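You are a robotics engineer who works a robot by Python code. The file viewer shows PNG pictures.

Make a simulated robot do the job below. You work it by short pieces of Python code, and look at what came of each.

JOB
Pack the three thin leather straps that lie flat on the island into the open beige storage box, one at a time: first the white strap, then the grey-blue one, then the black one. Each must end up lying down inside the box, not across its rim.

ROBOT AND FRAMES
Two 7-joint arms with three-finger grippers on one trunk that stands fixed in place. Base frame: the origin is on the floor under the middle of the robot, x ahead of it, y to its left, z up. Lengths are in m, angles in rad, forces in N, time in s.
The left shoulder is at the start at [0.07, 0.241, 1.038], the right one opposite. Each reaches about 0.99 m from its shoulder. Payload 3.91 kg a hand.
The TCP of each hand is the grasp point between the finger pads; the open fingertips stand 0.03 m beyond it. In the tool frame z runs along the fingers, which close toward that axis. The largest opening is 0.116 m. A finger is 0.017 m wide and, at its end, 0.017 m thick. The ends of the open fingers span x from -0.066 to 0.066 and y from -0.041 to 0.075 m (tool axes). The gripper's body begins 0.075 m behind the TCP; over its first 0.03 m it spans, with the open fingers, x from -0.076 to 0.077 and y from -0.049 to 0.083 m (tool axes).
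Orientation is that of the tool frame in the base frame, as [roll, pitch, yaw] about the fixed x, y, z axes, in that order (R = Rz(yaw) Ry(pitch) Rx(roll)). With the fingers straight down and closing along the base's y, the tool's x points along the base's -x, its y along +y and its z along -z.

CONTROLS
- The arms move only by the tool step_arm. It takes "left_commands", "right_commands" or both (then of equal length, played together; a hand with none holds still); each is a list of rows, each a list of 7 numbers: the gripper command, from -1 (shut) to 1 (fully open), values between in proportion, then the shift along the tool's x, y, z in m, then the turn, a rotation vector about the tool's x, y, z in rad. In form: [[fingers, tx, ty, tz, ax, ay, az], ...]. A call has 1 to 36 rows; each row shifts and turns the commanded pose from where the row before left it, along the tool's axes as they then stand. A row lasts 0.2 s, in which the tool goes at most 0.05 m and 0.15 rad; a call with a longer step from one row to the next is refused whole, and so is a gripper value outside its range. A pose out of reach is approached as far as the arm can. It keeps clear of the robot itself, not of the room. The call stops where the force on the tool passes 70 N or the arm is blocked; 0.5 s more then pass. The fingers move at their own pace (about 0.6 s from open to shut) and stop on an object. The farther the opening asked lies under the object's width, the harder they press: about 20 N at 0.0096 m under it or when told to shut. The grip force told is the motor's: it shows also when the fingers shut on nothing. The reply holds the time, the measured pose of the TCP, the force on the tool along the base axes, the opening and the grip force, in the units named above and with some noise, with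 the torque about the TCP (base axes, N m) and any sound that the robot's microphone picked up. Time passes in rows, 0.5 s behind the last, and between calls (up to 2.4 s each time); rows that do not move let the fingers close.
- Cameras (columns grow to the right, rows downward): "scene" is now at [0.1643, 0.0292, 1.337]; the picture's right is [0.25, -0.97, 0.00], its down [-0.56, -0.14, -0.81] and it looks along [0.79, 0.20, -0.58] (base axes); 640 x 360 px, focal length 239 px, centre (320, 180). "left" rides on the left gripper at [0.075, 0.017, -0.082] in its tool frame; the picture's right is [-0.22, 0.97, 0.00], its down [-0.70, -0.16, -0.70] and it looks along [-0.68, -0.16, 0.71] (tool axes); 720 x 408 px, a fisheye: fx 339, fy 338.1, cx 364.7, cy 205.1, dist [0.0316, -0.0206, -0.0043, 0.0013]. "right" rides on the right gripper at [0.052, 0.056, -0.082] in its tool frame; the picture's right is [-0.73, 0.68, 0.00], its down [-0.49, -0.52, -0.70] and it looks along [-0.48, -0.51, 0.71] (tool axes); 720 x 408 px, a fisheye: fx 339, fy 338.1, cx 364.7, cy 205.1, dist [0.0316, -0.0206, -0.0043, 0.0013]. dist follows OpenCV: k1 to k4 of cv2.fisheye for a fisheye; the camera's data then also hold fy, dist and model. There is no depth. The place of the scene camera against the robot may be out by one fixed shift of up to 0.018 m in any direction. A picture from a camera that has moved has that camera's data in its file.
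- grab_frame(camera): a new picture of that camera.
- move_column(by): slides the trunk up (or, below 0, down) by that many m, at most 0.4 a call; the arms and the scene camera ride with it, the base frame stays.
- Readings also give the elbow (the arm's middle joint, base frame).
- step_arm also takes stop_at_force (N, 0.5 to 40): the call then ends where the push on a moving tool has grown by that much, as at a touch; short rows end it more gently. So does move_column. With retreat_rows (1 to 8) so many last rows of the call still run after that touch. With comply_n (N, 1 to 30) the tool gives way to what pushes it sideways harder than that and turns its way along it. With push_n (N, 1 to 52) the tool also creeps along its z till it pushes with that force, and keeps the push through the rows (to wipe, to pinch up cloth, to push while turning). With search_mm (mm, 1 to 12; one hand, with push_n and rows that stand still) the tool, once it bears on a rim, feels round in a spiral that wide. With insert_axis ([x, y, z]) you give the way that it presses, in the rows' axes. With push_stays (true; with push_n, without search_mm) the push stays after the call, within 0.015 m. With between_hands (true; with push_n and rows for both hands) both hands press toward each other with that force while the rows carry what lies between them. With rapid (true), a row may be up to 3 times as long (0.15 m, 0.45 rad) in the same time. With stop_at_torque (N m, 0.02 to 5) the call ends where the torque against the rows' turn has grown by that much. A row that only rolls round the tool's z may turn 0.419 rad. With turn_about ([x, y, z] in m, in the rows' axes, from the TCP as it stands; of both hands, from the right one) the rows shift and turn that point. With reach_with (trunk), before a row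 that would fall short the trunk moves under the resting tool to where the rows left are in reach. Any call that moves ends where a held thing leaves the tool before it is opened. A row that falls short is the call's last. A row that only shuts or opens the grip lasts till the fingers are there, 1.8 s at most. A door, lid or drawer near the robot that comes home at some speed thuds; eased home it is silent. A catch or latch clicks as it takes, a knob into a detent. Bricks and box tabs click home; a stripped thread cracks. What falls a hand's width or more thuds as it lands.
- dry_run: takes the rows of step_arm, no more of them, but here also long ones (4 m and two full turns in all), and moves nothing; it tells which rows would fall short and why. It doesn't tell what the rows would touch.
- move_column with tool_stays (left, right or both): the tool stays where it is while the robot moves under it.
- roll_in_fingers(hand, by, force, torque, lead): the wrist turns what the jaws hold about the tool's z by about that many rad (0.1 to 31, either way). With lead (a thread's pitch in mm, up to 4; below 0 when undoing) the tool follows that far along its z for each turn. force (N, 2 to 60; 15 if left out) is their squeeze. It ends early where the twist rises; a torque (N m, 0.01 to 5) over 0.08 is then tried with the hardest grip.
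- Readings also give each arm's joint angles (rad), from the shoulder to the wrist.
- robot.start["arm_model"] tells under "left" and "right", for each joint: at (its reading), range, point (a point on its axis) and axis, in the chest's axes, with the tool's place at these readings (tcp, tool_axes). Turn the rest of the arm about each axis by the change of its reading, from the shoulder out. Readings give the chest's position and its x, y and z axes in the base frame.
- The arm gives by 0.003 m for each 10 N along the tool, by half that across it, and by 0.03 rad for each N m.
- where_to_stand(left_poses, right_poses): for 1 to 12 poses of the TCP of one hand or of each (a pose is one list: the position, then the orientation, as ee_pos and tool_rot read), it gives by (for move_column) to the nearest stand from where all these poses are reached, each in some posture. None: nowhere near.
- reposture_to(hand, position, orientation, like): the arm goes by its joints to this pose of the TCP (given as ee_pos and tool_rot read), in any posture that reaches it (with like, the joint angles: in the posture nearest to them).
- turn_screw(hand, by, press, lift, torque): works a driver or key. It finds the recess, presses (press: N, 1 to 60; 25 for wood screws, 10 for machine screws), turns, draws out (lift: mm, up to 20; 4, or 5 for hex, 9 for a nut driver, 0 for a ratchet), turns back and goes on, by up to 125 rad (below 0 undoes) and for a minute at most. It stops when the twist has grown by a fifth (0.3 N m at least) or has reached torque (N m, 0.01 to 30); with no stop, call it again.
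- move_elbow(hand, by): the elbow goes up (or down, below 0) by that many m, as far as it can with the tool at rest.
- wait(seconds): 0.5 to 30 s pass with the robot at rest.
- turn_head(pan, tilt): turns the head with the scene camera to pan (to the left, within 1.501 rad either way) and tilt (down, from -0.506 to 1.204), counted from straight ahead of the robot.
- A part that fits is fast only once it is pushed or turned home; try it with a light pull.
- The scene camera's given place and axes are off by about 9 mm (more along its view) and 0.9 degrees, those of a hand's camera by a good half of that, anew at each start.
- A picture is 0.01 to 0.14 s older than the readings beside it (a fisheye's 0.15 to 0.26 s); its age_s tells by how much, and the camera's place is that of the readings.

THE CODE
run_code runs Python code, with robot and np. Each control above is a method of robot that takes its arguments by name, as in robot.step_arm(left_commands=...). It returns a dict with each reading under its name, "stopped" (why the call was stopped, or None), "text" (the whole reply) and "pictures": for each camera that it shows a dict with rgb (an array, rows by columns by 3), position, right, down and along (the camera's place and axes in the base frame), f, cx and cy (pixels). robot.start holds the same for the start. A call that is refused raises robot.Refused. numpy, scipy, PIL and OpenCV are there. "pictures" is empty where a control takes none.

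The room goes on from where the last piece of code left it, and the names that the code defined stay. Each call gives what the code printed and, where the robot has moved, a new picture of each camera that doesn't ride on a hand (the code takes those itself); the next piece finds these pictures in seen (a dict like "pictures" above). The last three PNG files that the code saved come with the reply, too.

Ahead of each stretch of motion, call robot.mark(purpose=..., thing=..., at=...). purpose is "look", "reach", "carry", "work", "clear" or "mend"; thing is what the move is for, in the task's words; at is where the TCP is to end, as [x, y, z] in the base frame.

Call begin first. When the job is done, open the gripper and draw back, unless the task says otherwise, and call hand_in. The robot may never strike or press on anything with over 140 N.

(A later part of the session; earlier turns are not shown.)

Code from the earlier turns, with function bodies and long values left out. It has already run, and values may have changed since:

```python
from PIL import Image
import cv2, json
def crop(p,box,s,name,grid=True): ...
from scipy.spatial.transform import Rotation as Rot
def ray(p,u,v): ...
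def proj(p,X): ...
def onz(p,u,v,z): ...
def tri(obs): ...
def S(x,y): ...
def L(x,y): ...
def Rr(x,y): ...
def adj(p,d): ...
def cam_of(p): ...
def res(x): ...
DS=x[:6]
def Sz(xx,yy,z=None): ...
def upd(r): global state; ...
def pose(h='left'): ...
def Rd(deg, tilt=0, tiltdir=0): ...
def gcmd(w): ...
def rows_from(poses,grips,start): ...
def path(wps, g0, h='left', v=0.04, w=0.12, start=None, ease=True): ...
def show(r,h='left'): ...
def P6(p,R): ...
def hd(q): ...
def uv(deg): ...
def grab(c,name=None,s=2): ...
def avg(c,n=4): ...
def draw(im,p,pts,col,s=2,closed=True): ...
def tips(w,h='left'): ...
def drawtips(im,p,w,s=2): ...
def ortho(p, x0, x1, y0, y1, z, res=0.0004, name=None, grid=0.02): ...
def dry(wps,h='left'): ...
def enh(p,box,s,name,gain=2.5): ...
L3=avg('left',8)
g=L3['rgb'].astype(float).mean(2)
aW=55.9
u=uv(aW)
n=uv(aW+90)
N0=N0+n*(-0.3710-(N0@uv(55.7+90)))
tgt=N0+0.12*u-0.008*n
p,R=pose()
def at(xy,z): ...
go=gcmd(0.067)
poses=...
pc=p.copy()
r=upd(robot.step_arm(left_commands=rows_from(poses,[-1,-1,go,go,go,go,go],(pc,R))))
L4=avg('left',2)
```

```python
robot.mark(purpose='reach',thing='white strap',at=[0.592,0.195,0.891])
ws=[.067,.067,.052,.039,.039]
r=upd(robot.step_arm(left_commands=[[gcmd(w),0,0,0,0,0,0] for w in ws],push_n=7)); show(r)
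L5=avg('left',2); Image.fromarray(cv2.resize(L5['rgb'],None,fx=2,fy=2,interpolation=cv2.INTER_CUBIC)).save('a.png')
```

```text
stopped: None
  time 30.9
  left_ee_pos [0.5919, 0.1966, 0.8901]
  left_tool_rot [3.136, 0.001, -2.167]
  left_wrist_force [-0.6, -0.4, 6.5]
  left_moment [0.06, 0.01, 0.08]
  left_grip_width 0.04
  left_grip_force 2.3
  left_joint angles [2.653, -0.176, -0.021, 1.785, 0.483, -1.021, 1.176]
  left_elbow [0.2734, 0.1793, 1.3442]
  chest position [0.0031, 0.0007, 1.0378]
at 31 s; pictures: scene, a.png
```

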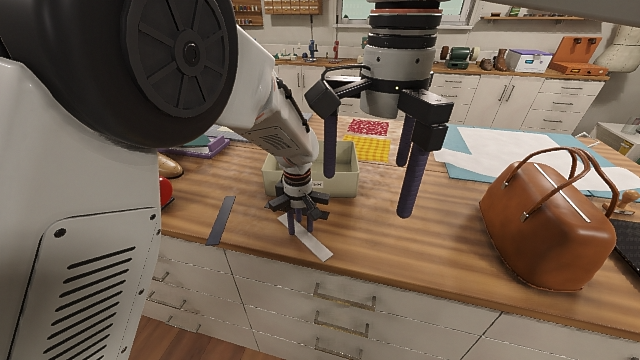

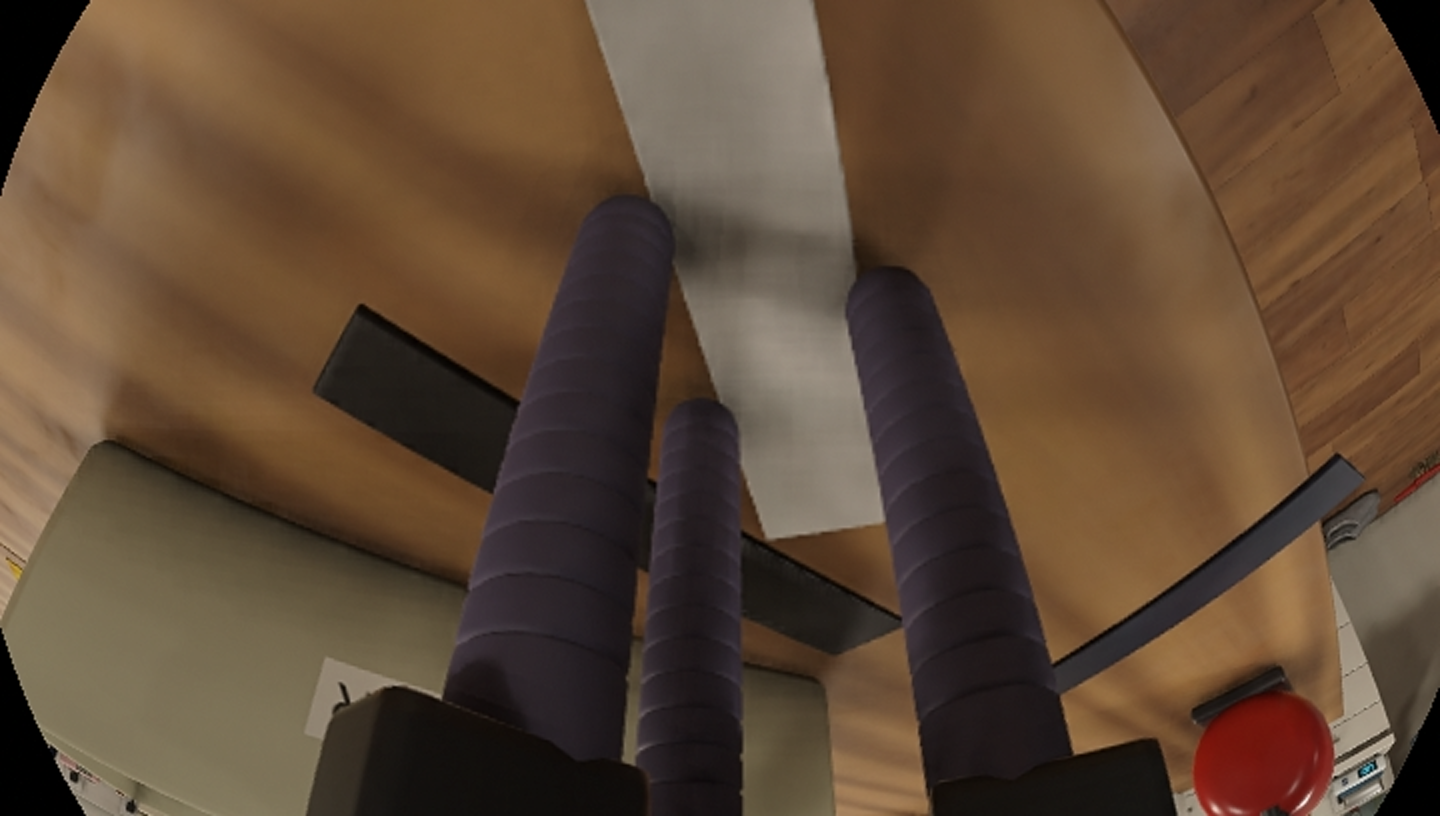

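```python
r=upd(robot.step_arm(left_commands=[[gcmd(.034),0,0,0,0,0,0]]*2,push_n=7)); show(r)
L6=avg('left',2); Image.fromarray(cv2.resize(L6['rgb'],None,fx=2,fy=2,interpolation=cv2.INTER_CUBIC)).save('a.png')
```

```text
stopped: None
  time 32.1
  left_ee_pos [0.5922, 0.1938, 0.8916]
  left_tool_rot [3.133, 0.004, -2.166]
  left_wrist_force [-0.7, 0.3, 7.7]
  left_moment [0.02, 0.06, -0.06]
  left_grip_width 0.0319
  left_grip_force 2.7
  left_joint angles [2.653, -0.178, -0.021, 1.784, 0.483, -1.028, 1.182]
  left_elbow [0.2679, 0.1771, 1.3439]
  chest position [0.0032, 0.0006, 1.0377]
at 32 s; pictures: scene, a.png
```

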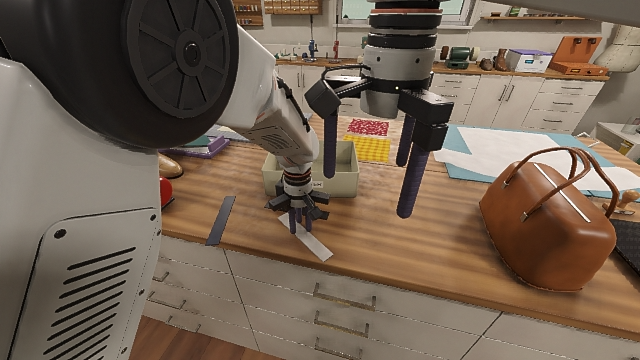

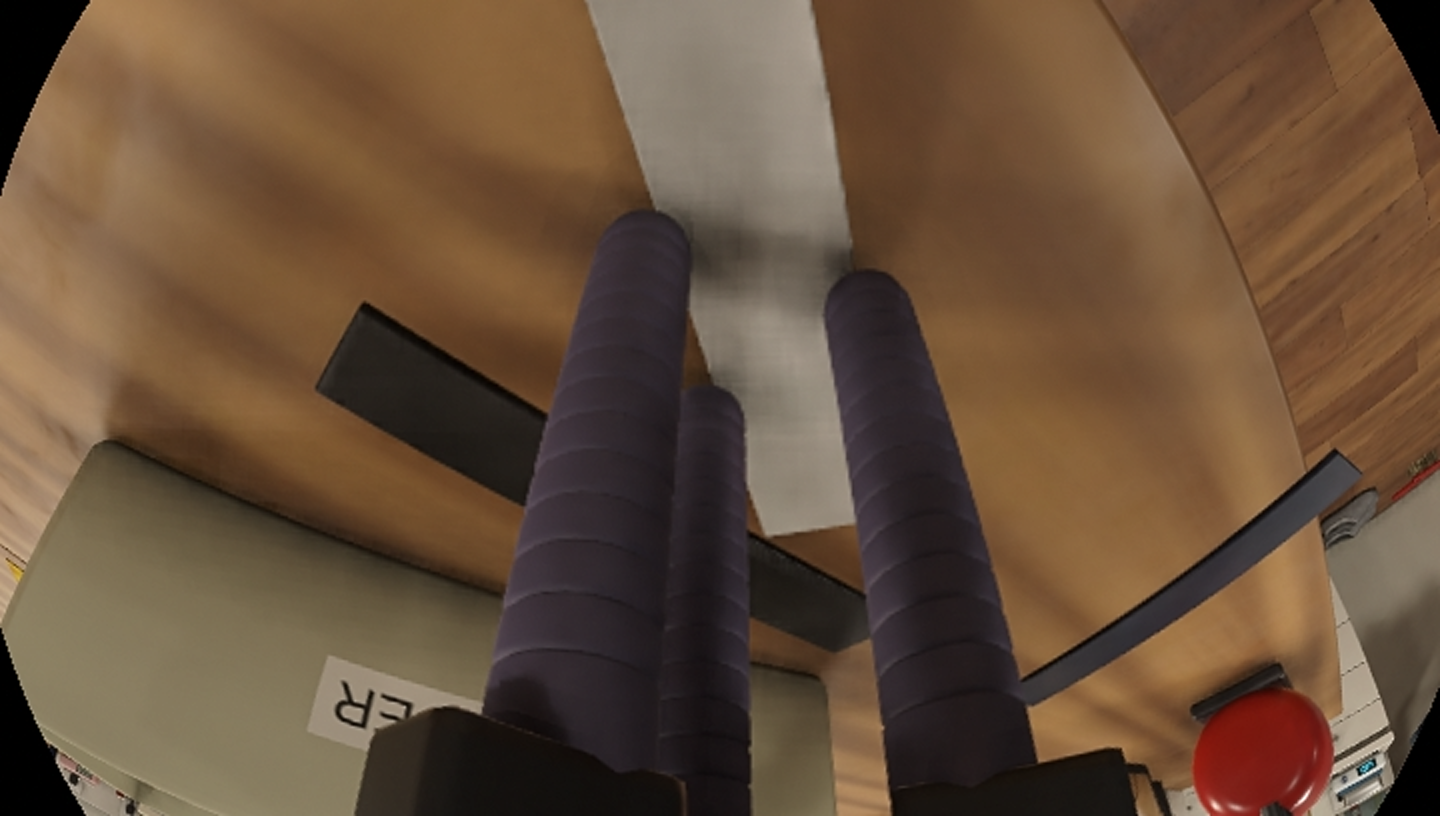

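```python
def sstep(x): x=np.clip(x,0,1); return x*x*(3-2*x)
def ramp(nr,a=2):
    v=np.ones(nr); v[:a]=(np.arange(a)+1)/(a+1); v[-a:]=v[:a][::-1]; return np.cumsum(v)/v.sum()
p,R=pose(); a0=55.9
piv0=at(p,0)+0.0073*uv(a0+90)
N=17
ang=np.r_[a0,a0,a0,a0+(-30-a0)*ramp(N-2)]
lat=np.r_[0,ramp(7),np.ones(N-7)]
d=np.zeros((N+1,3))
for i in range(1,N+1): d[i]=d[i-1]+uv((ang[i]+ang[i-1])/2+90)*(lat[i]-lat[i-1])
d*=(0.5435-piv0[0])/d[-1,0]
tcp=[at(piv0+d[i]-0.0073*uv(ang[i]+90),p[2]) for i in range(N+1)]
poses=[(tcp[i],Rd(ang[i])) for i in range(1,N+1)]
gc=gcmd(0.0412)
rows=[[gc,0,0,0,0,0,0]]+rows_from(poses,[gc]*N,(tcp[0],Rd(a0)))
far=[(piv0+d[i]+0.081*uv(ang[i])-0.017*uv(ang[i]+90))[0] for i in range(N+1)]
print(np.round(far,3),tcp[-1],np.abs(np.array(rows)[:,4:]).max())
robot.mark(purpose='work',thing='white strap',at=list(map(float,tcp[-1])))
r=upd(robot.step_arm(left_commands=rows,push_n=3)); show(r)
L7=avg('left',2); Image.fromarray(cv2.resize(L7['rgb'],None,fx=2,fy=2,interpolation=cv2.INTER_CUBIC)).save('a.png')
ortho(L7,.42,.68,.10,.36,.8625,res=0.00025,name='b.png')
ortho(adj(avg('scene',2),DS),.42,.68,.10,.36,.8625,res=0.00025,name='c.png');
```

```text
[0.646 0.643 0.636 0.629 0.624 0.621 0.621 0.622 0.625 0.626 0.626 0.625
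 0.623 0.62  0.616 0.611 0.607 0.605] [0.5398 0.2285 0.8916] 0.11532598672793319
stopped: None
  time 36.3
  left_ee_pos [0.5387, 0.2293, 0.8922]
  left_tool_rot [-3.139, -0.004, 2.618]
  left_wrist_force [0.0, 0.3, 3.9]
  left_moment [0.07, 0.0, 0.03]
  left_grip_width 0.041
  left_grip_force 0.9
  left_joint angles [2.745, 0.209, 0.162, 1.976, -0.096, -0.965, 0.049]
  left_elbow [0.2415, 0.3114, 1.3613]
  chest position [0.0035, 0.0012, 1.0377]
at 36 s; pictures: scene, a.png, b.png, c.png
```

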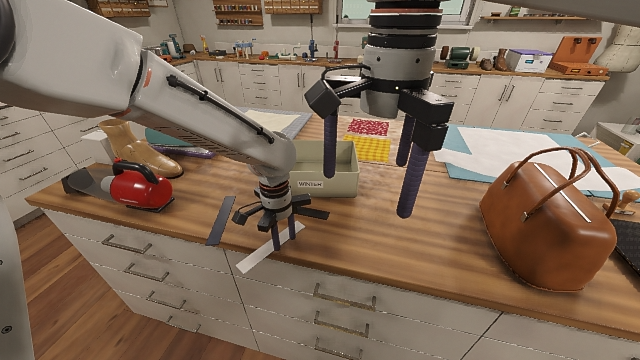

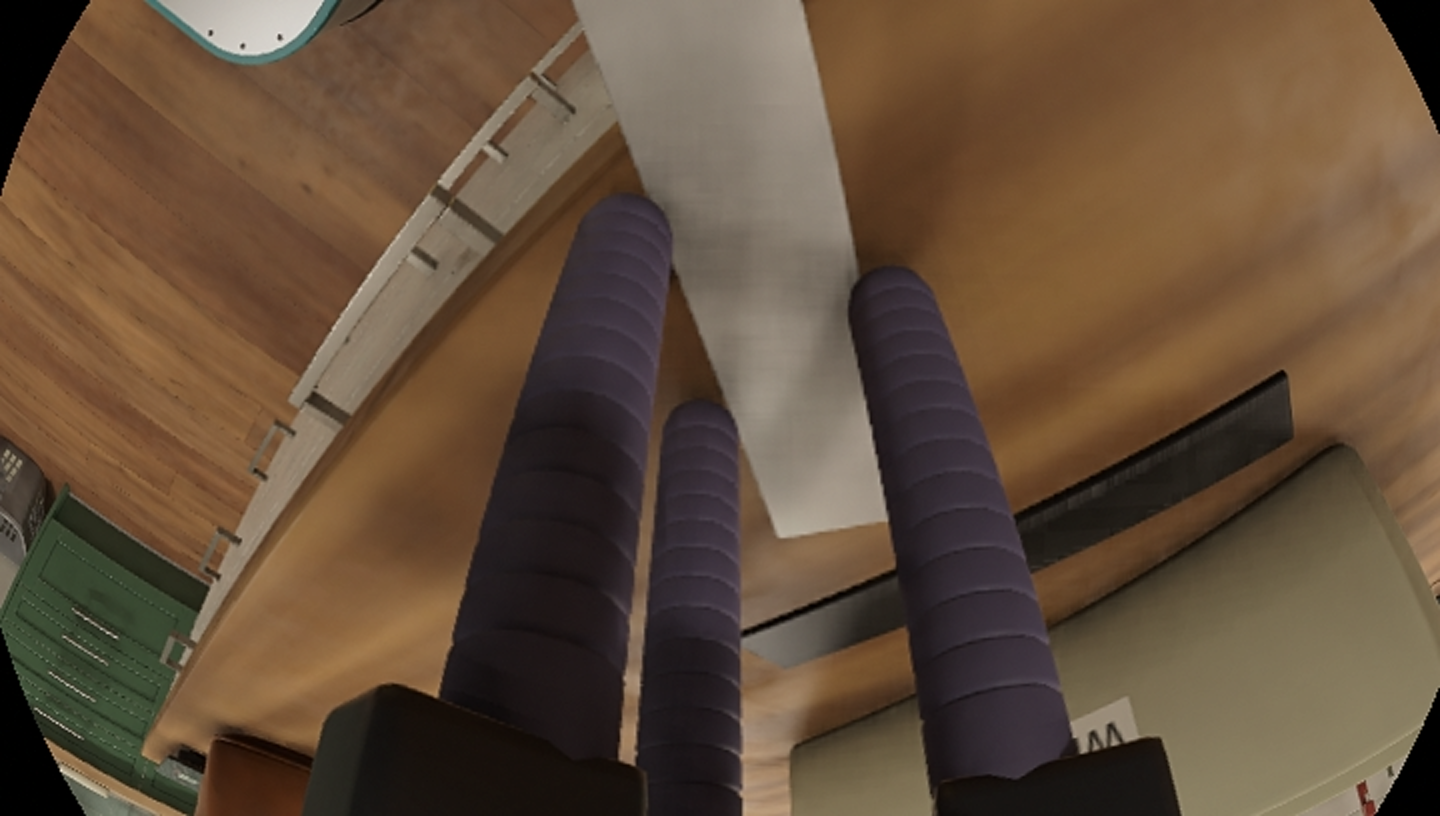

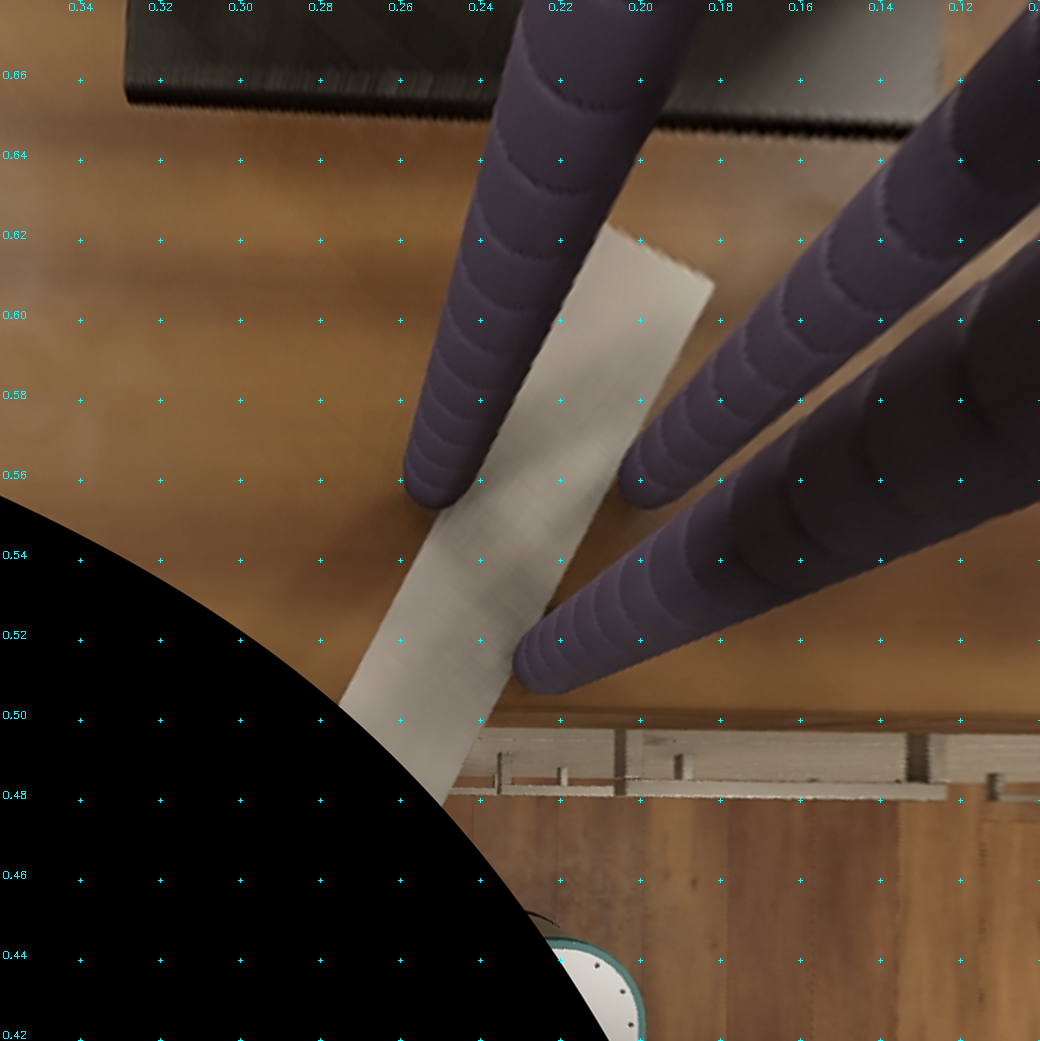

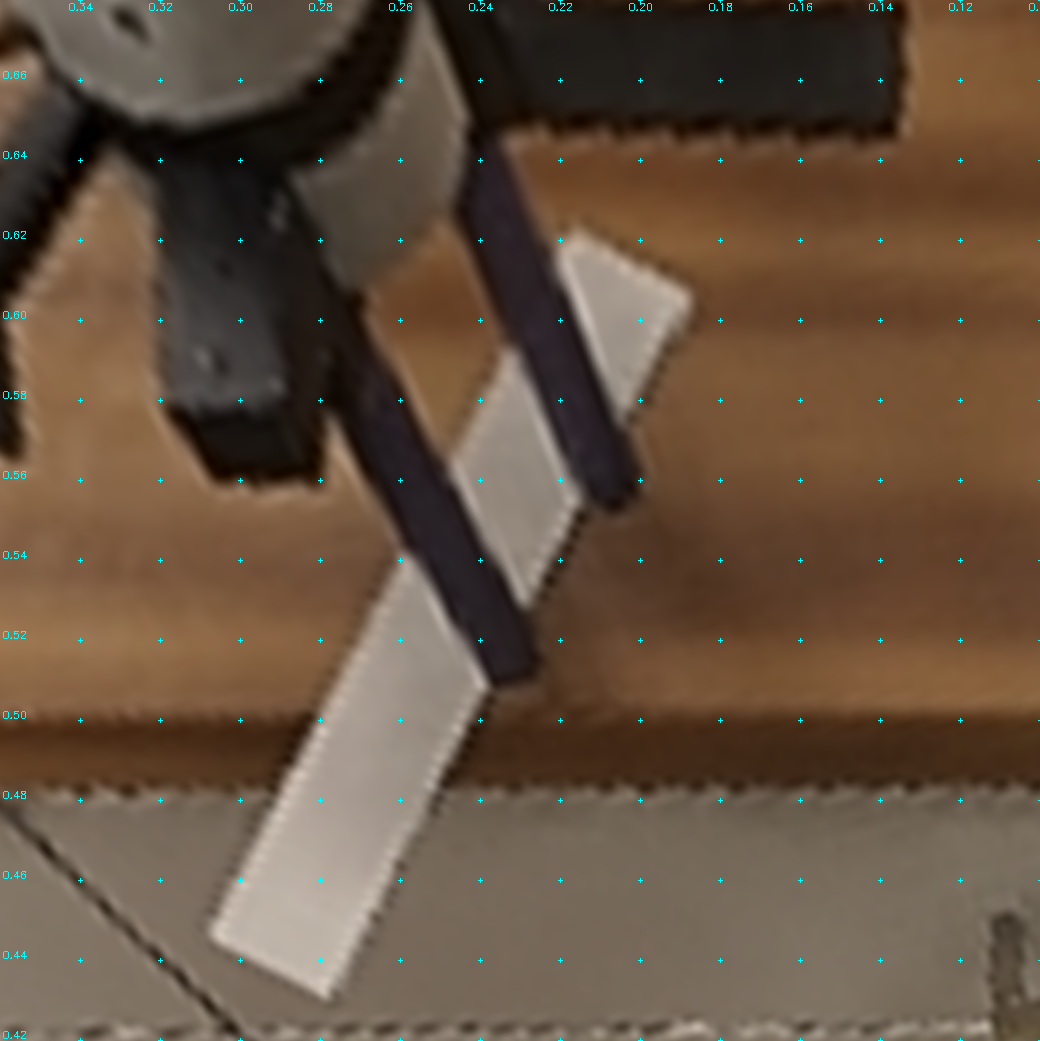

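```python
def mpose(n=6,h='left'):
    rs=[robot.grab_frame(camera='scene') for _ in range(n)]
    if h+'_ee_pos' not in rs[0]: return pose(h)
    P_=np.array([r[h+'_ee_pos'] for r in rs]); print('std',P_.std(0))
    return P_.mean(0),Rot.from_euler('xyz',[r[h+'_tool_rot'] for r in rs]).mean()
p,R=mpose(); print(p,R.as_euler('xyz'))
aS=-28.0
c0=at(p,0)+0.0073*uv(-30+90)
line=c0-0.0095*uv(aS+90)
tgt=line+uv(aS)*(0.468-line[0])/uv(aS)[0]; print(tgt)
ZG=0.8785
go=gcmd(0.063)
robot.mark(purpose='reach',thing='white strap',at=[float(tgt[0]),float(tgt[1]),ZG])
fr=[0,0.12,0.4,0.72,0.93,1,1,1]; zz=[.895,.897,.897,.897,.896,.892,.884,ZG]
poses=[(at(p+f*(tgt-p),z),Rd(-30+2*min(1,2*f))) for f,z in zip(fr,zz)]
pc=p-[0,0,0.0015]
r=upd(robot.step_arm(left_commands=rows_from(poses,[go]*8,(pc,Rd(-30))))); show(r)
L8=avg('left',2); Image.fromarray(cv2.resize(L8['rgb'],None,fx=2,fy=2,interpolation=cv2.INTER_CUBIC)).save('a.png')
crop(avg('scene',2),(200,190,330,300),8,'b.png')
```

```text
[0.5387 0.2293 0.8922] [-3.139 -0.004  2.618]
[0.468  0.2644 0.    ]
stopped: None
  time 38.9
  left_ee_pos [0.4697, 0.2642, 0.88]
  left_tool_rot [-3.139, -0.005, 2.651]
  left_wrist_force [-0.1, 0.7, 0.1]
  left_moment [-0.03, 0.03, 0.01]
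  left_grip_width 0.0629
  left_grip_force 0.1
  left_joint angles [2.885, 0.251, 0.054, 2.199, -0.168, -0.855, 0.021]
  left_elbow [0.191, 0.3314, 1.3773]
  chest position [0.0037, 0.0006, 1.0378]
at 39 s; pictures: scene, a.png, b.png
```

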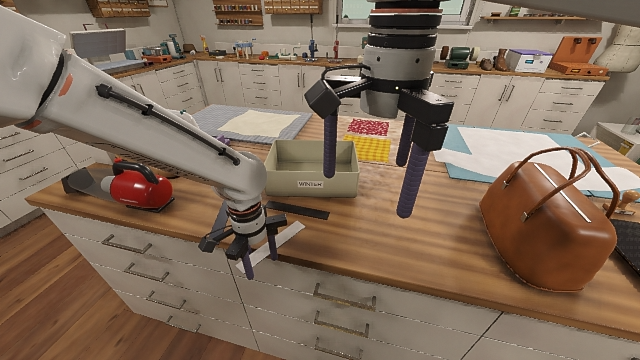

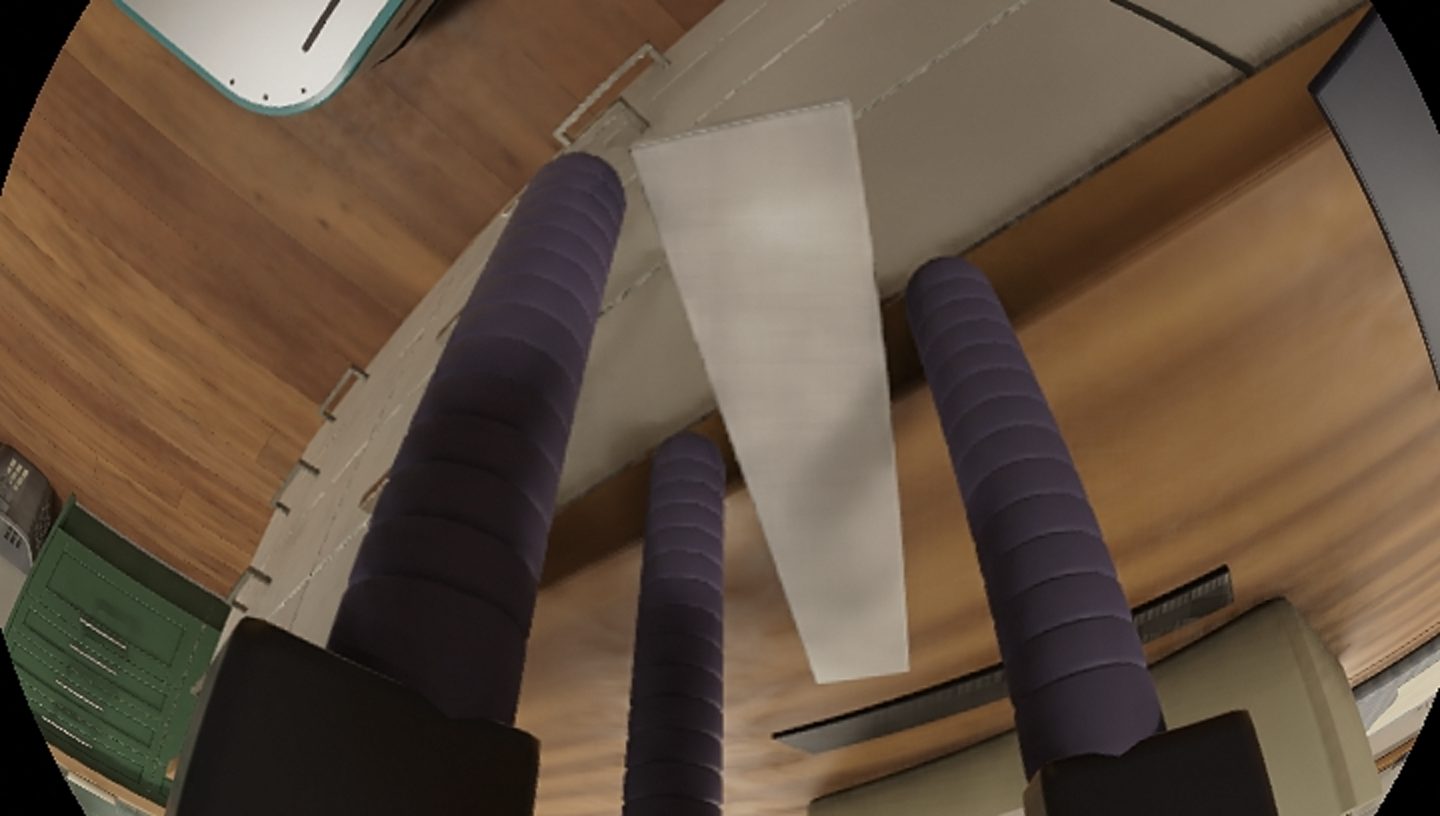

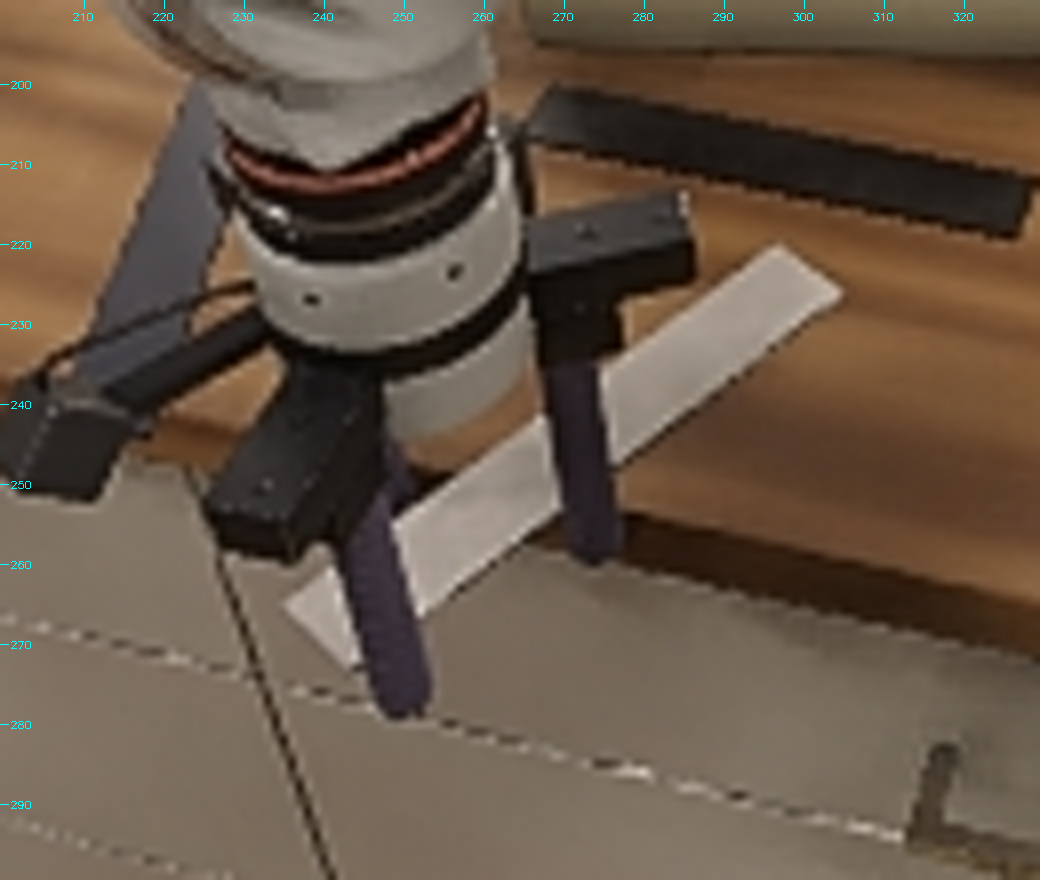

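```python
p,R=pose()
def intool(pic,u,v,z=.8625):
    return R.inv().apply(onz(pic,u,v,z)-p)
cs=[intool(L8,a/2-.25,b/2-.25) for a,b in((634,152),(851,104),(817,684),(909,670))]
print(np.array(cs))
if cs[0][0]>0.029+0.005:
    robot.mark(purpose='reach',thing='white strap',at=list(map(float,p)))
    r=upd(robot.step_arm(left_commands=[[gcmd(.052),0,0,0.001,0,0,0],[gcmd(.040),0,0,0,0,0,0]])); show(r)
    L9=avg('left',2); Image.fromarray(cv2.resize(L9['rgb'],None,fx=2,fy=2,interpolation=cv2.INTER_CUBIC)).save('a.png')
```

```text
[[ 0.038  -0.0076  0.0177]
 [ 0.0386  0.0264  0.0176]
 [-0.164  -0.0057  0.0167]
 [-0.1622  0.0284  0.0166]]
stopped: None
  time 39.5
  left_ee_pos [0.4693, 0.2651, 0.8785]
  left_tool_rot [-3.139, -0.005, 2.651]
  left_wrist_force [0.6, 0.6, 0.8]
  left_moment [0.0, -0.04, 0.02]
  left_grip_width 0.0499
  left_grip_force 18.6
  left_joint angles [2.883, 0.251, 0.054, 2.199, -0.171, -0.852, 0.021]
  left_elbow [0.1929, 0.3282, 1.3769]
  chest position [0.0037, 0.0006, 1.0378]
at 40 s; pictures: scene, a.png
```

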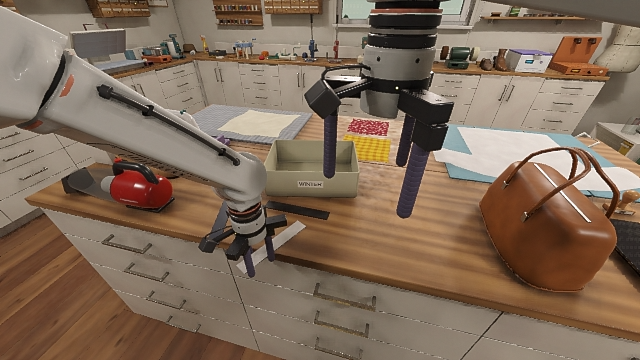

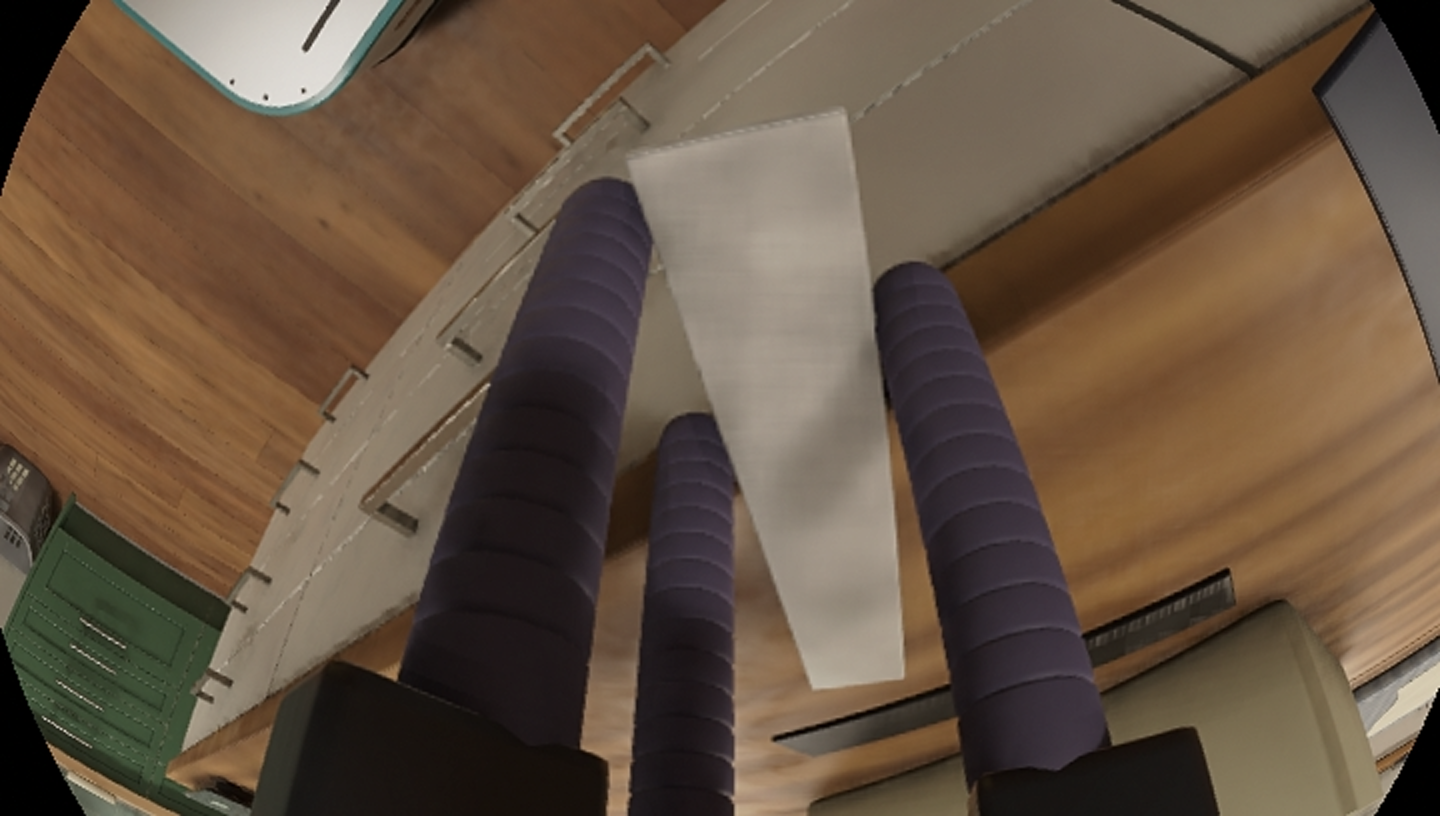

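```python
Bc=np.array([0.8418,0.2324,0]); eF=uv(12.5); eL=uv(102.5)
def bx(f,l,z): return at(Bc+f*eF+l*eL,z)
def boxcheck(poses,strap=True):
    # least clearance of fingertips, strap corners, sliders and camera to the box walls (as thin plates)
    loc=[[.0335*np.cos(a),.0335*np.sin(a),z] for a in np.radians([90,210,330]) for z in(.022,0,-.03,-.06)]
    rad=[.0095]*12
    if strap:
        for x in np.linspace(.04,-.165,9):
            for y in(-.009,.026): loc.append([x,y,.016]); rad.append(.001)
    for a in np.radians([90,210,330]):
        for s in(-.012,.012):
            for r_ in(.05,.083): loc.append([r_*np.cos(a)-s*np.sin(a),r_*np.sin(a)+s*np.cos(a),-.075]); rad.append(0)
    loc.append([.085,.019,-.092]); rad.append(.022)
    loc=np.array(loc);rad=np.array(rad);out=[]
    for q,Q in poses:
        X=q+Q.apply(loc); f=np.abs((X-Bc)@eF)-.104; l=np.abs((X-Bc)@eL)-.144
        dxy=np.where((f<0)&(l<0),-np.maximum(f,l),np.hypot(np.maximum(f,0),np.maximum(l,0)))
        d=np.hypot(dxy,np.maximum(X[:,2]-.96,0))-rad
        out.append(round(float(d.min()),3))
    return out
p,R=pose(); gh=gcmd(.040)
RB=Rd(-77.5,17,12.5)
wps=[(at(p,.905),R,gh),(p+[0.03,0.003,0.085],Rd(-34,1,12.5),gh),([.66,.275,1.025],Rd(-60,9,12.5),gh),(bx(-.02,.047,1.022),Rd(-76,16,12.5),gh),(bx(.025,.047,.975),RB,gh),(bx(.0315,.047,.922),RB,gh)]
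rows,poses=path(wps,gh,v=0.036,w=0.1)
print(len(rows),boxcheck(poses)); d=robot.dry_run(left_commands=rows)['text']; print(d)
if d.startswith('every row') and min(boxcheck(poses))>0.012:
    robot.mark(purpose='carry',thing='white strap',at=list(map(float,bx(.0315,.047,.90))))
    r=upd(robot.step_arm(left_commands=rows)); show(r); print(poses[-1][0])
    L10=avg('left',2); Image.fromarray(cv2.resize(L10['rgb'],None,fx=2,fy=2,interpolation=cv2.INTER_CUBIC)).save('a.png')
    crop(avg('scene',2),(230,90,390,230),7,'b.png')
```

```text
17 [0.109, 0.107, 0.096, 0.079, 0.064, 0.056, 0.055, 0.056, 0.04, 0.035, 0.03, 0.049, 0.049, 0.031, 0.025, 0.025, 0.025]
every row is in reach
stopped: None
  time 43.5
  left_ee_pos [0.8635, 0.2844, 0.9202]
  left_tool_rot [2.842, -0.002, 1.789]
  left_wrist_force [0.3, 1.0, 0.6]
  left_moment [0.0, 0.03, 0.0]
  left_grip_width 0.0499
  left_grip_force 18.4
  left_joint angles [2.046, 0.241, 0.515, 0.754, -0.326, -1.319, -0.785]
  left_elbow [0.403, 0.314, 1.1788]
  chest position [0.0045, 0.0, 1.0383]
[0.8624 0.2851 0.922 ]
at 44 s; pictures: scene, a.png, b.png
```

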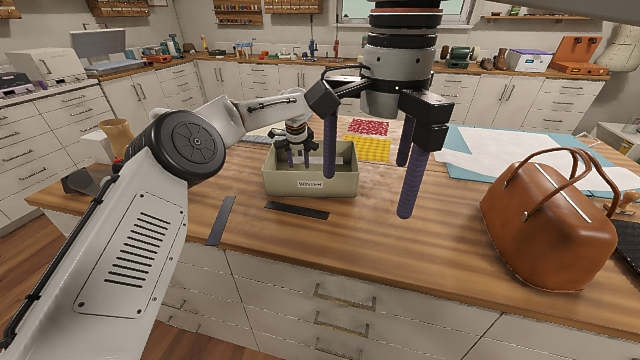

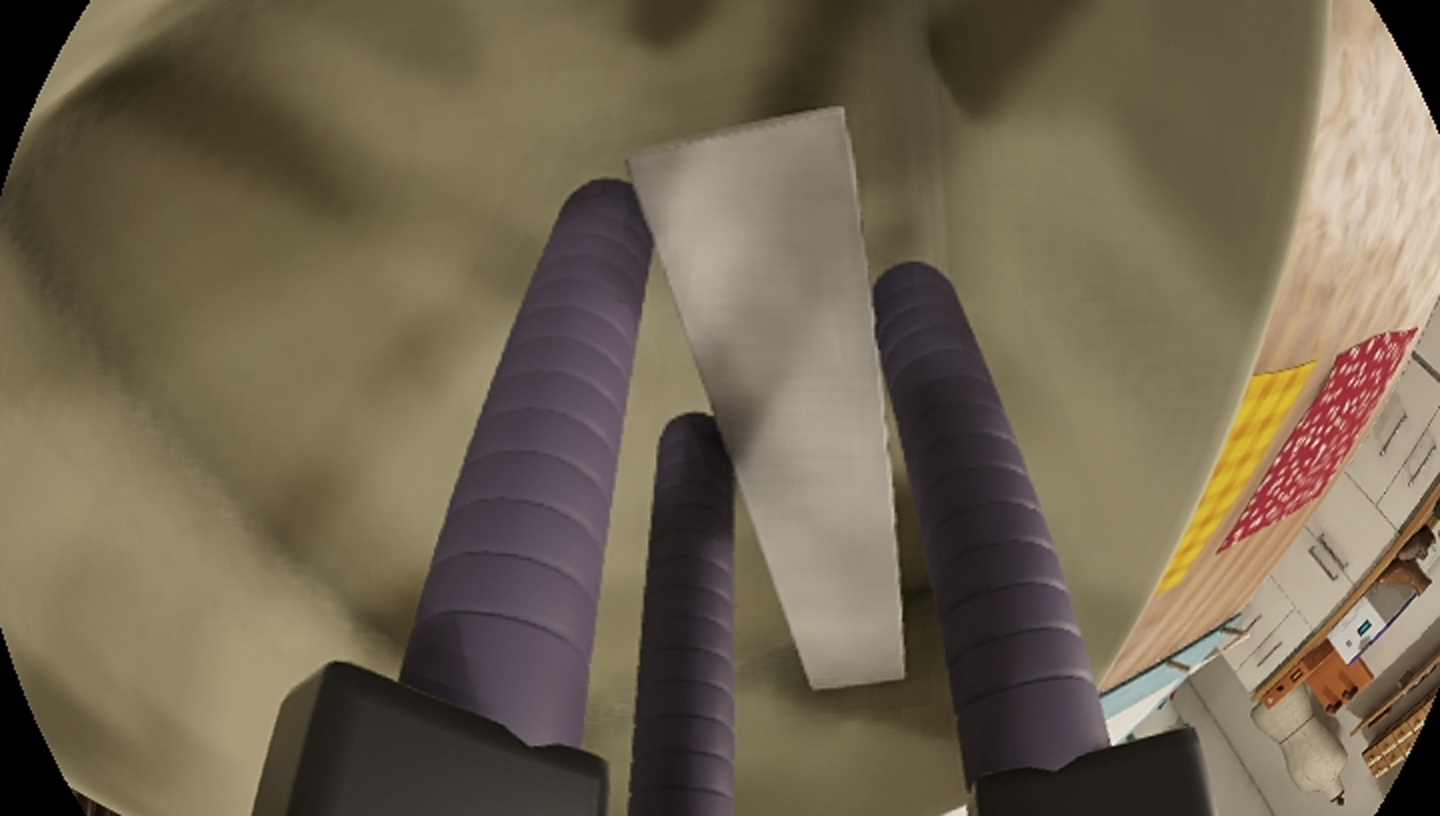

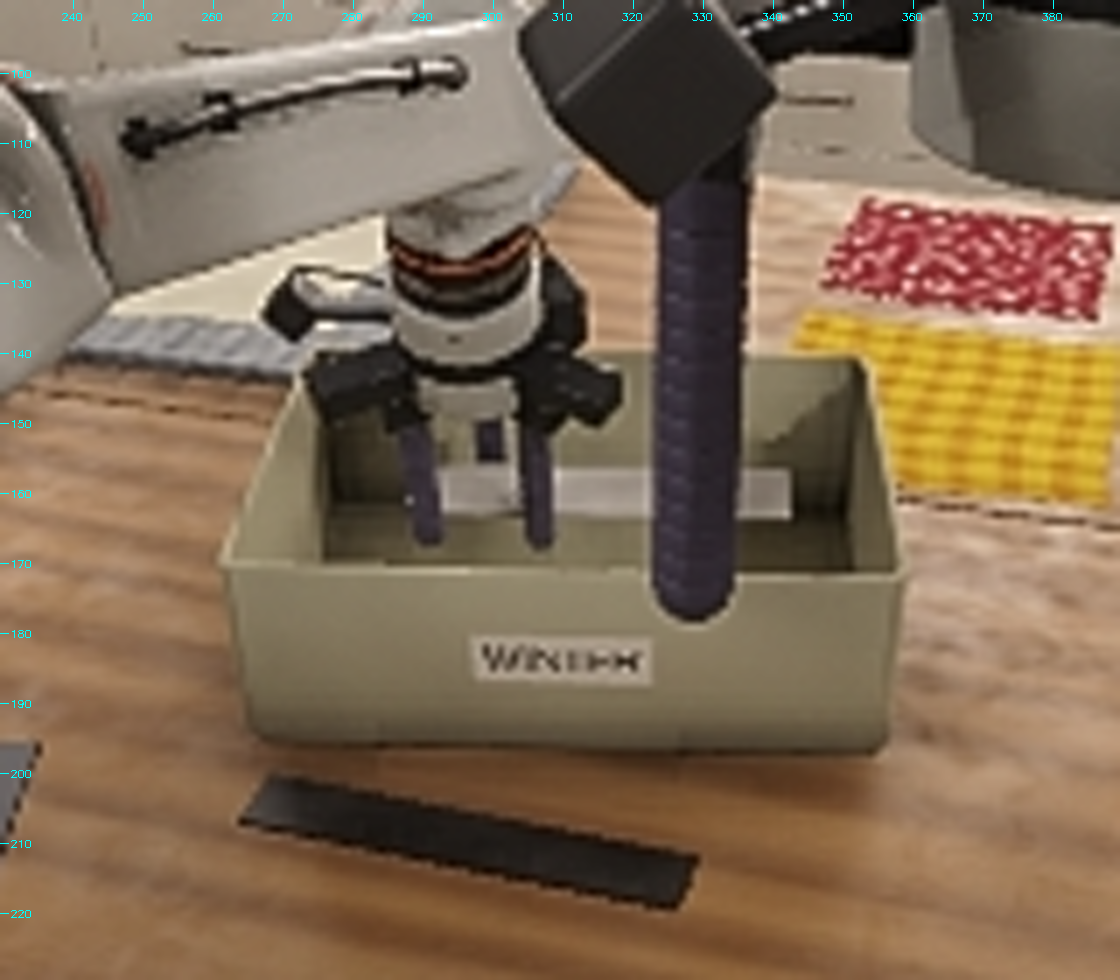

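```python
p,R=pose()
robot.mark(purpose='carry',thing='white strap',at=[float(p[0]),float(p[1]),0.898])
poses=[(at(p,z),R) for z in(.914,.909,.905,.902,.899,.896)]
r=upd(robot.step_arm(left_commands=rows_from(poses,[gh]*6,(p,R)),stop_at_force=2.5)); show(r)
L11=grab('left','a.png')
```

```text
stopped: None
  time 45.5
  left_ee_pos [0.8613, 0.285, 0.899]
  left_tool_rot [2.842, -0.002, 1.789]
  left_wrist_force [-0.1, 0.0, 0.1]
  left_moment [-0.01, 0.0, -0.01]
  left_grip_width 0.0499
  left_grip_force 18.8
  left_joint angles [2.033, 0.246, 0.501, 0.789, -0.346, -1.267, -0.791]
  left_elbow [0.4058, 0.3165, 1.1738]
  chest position [0.0045, 0.0001, 1.0383]
at 46 s; pictures: scene, a.png
```

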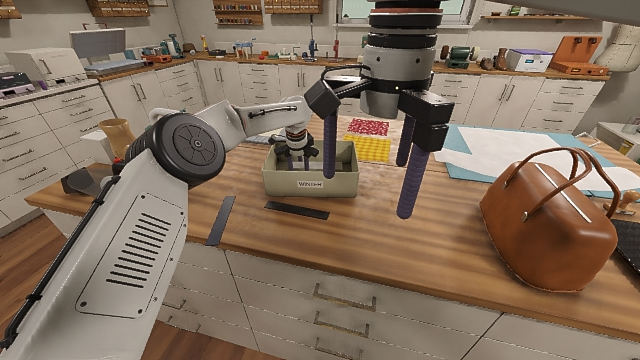

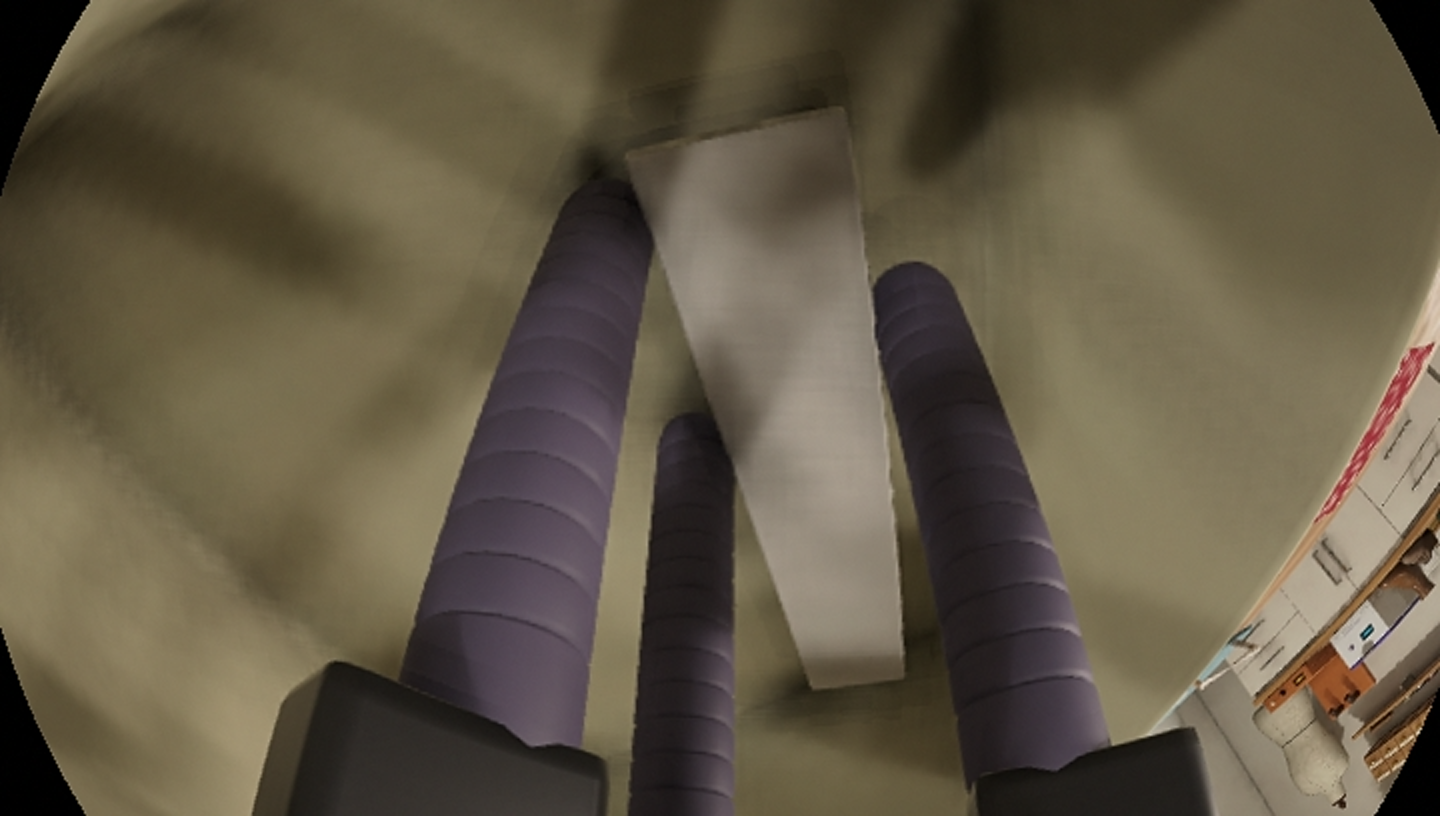

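```python
p,R=pose(); p=np.array([0.8622,0.2848,0.8978])
g1=gcmd(.064); g2=gcmd(.071)
robot.mark(purpose='clear',thing='white strap',at=list(map(float,bx(0,.055,1.02))))
aG=18.5; G0=np.array([0.4840,0.3990,0])
tg=at(G0+0.12*uv(aG)-0.0095*uv(aG+90),0.896)
wps=[(bx(.022,.047,.96),R,g1),(bx(-.03,.065,1.02),Rd(-64,14,12.5),g1),([.68,.385,1.005],Rd(-15,5,12.5),g2),(tg+[0.006,-0.003,0.04],Rd(aG-3),g2),(tg,Rd(aG),g2)]
rows,poses=path(wps,g1,v=0.04,w=0.135,start=(p,R))
rows=[[g1,0,0,0,0,0,0]]*2+rows
print(len(rows),boxcheck(poses,False)); d=robot.dry_run(left_commands=rows)['text']; print(d)
print([np.round(q[0],3).tolist() for q in poses])
```

```text
19 [0.026, 0.031, 0.047, 0.055, 0.049, 0.032, 0.022, 0.02, 0.026, 0.022, 0.017, 0.025, 0.041, 0.062, 0.074, 0.062, 0.058]
every row is in reach
[[0.861, 0.284, 0.916], [0.856, 0.283, 0.947], [0.841, 0.284, 0.983], [0.815, 0.287, 1.012], [0.79, 0.292, 1.02], [0.769, 0.302, 1.019], [0.75, 0.317, 1.018], [0.733, 0.334, 1.016], [0.717, 0.352, 1.013], [0.7, 0.369, 1.01], [0.683, 0.383, 1.006], [0.664, 0.394, 0.999], [0.646, 0.405, 0.988], [0.628, 0.414, 0.971], [0.61, 0.423, 0.944], [0.603, 0.427, 0.914], [0.601, 0.428, 0.896]]
at 46 s; pictures: scene
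```

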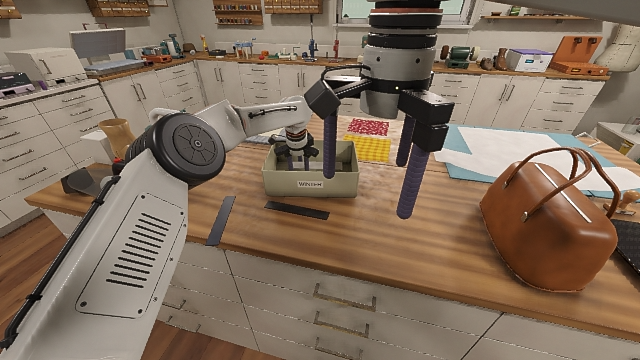

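```python
top=bx(-.012,.055,1.02); Rt=Rd(-66,14,12.5)
robot.mark(purpose='clear',thing='white strap',at=list(map(float,top)))
rows,poses=path([(bx(.022,.047,.96),R,g1),(top,Rt,g1)],g1,v=0.04,w=0.135,start=(p,R))
rows=[[g1,0,0,0,0,0,0]]*2+rows
print(boxcheck(poses,False))
r=upd(robot.step_arm(left_commands=rows)); show(r)
L12=grab('left','a.png')
robot.mark(purpose='reach',thing='grey-blue strap',at=list(map(float,tg)))
rows,poses=path([([.69,.38,1.015],Rd(-20,5,12.5),g2),(tg+[0.006,-0.003,0.04],Rd(aG-3),g2),(tg,Rd(aG),g2)],g1,v=0.04,w=0.135)
print(len(rows),boxcheck(poses,False))
r=upd(robot.step_arm(left_commands=rows)); show(r); print(tg)
L13=avg('left',2); Image.fromarray(cv2.resize(L13['rgb'],None,fx=2,fy=2,interpolation=cv2.INTER_CUBIC)).save('b.png')
ortho(L13,.46,.72,.30,.56,.8625,res=0.00025,name='c.png');
```

```text
[0.025, 0.029, 0.036, 0.053, 0.06, 0.063]
stopped: None
  time 47.8
  left_ee_pos [0.8169, 0.2852, 1.0212]
  left_tool_rot [2.898, 0.05, 1.984]
  left_wrist_force [0.6, 0.6, -0.3]
  left_moment [0.02, 0.02, 0.02]
  left_grip_width 0.0646
  left_grip_force 0.1
  left_joint angles [2.241, 0.269, 0.504, 0.855, -0.211, -1.518, -0.511]
  left_elbow [0.371, 0.321, 1.2423]
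  chest position [0.0042, 0.0, 1.0384]
14 [0.054, 0.042, 0.031, 0.024, 0.025, 0.031, 0.025, 0.026, 0.033, 0.047, 0.065, 0.073, 0.062, 0.058]
stopped: None
  time 51.7
  left_ee_pos [0.6005, 0.4256, 0.8969]
  left_tool_rot [3.138, -0.003, -2.815]
  left_wrist_force [0.0, 0.4, 0.2]
  left_moment [-0.01, -0.02, -0.02]
  left_grip_width 0.0705
  left_grip_force 0.0
  left_joint angles [2.648, 0.443, -0.059, 1.646, -0.122, -1.155, 0.618]
  left_elbow [0.2567, 0.4022, 1.3159]
  chest position [0.0049, 0.0017, 1.038]
[0.6008 0.4281 0.896 ]
at 52 s; pictures: scene, a.png, b.png, c.png
```

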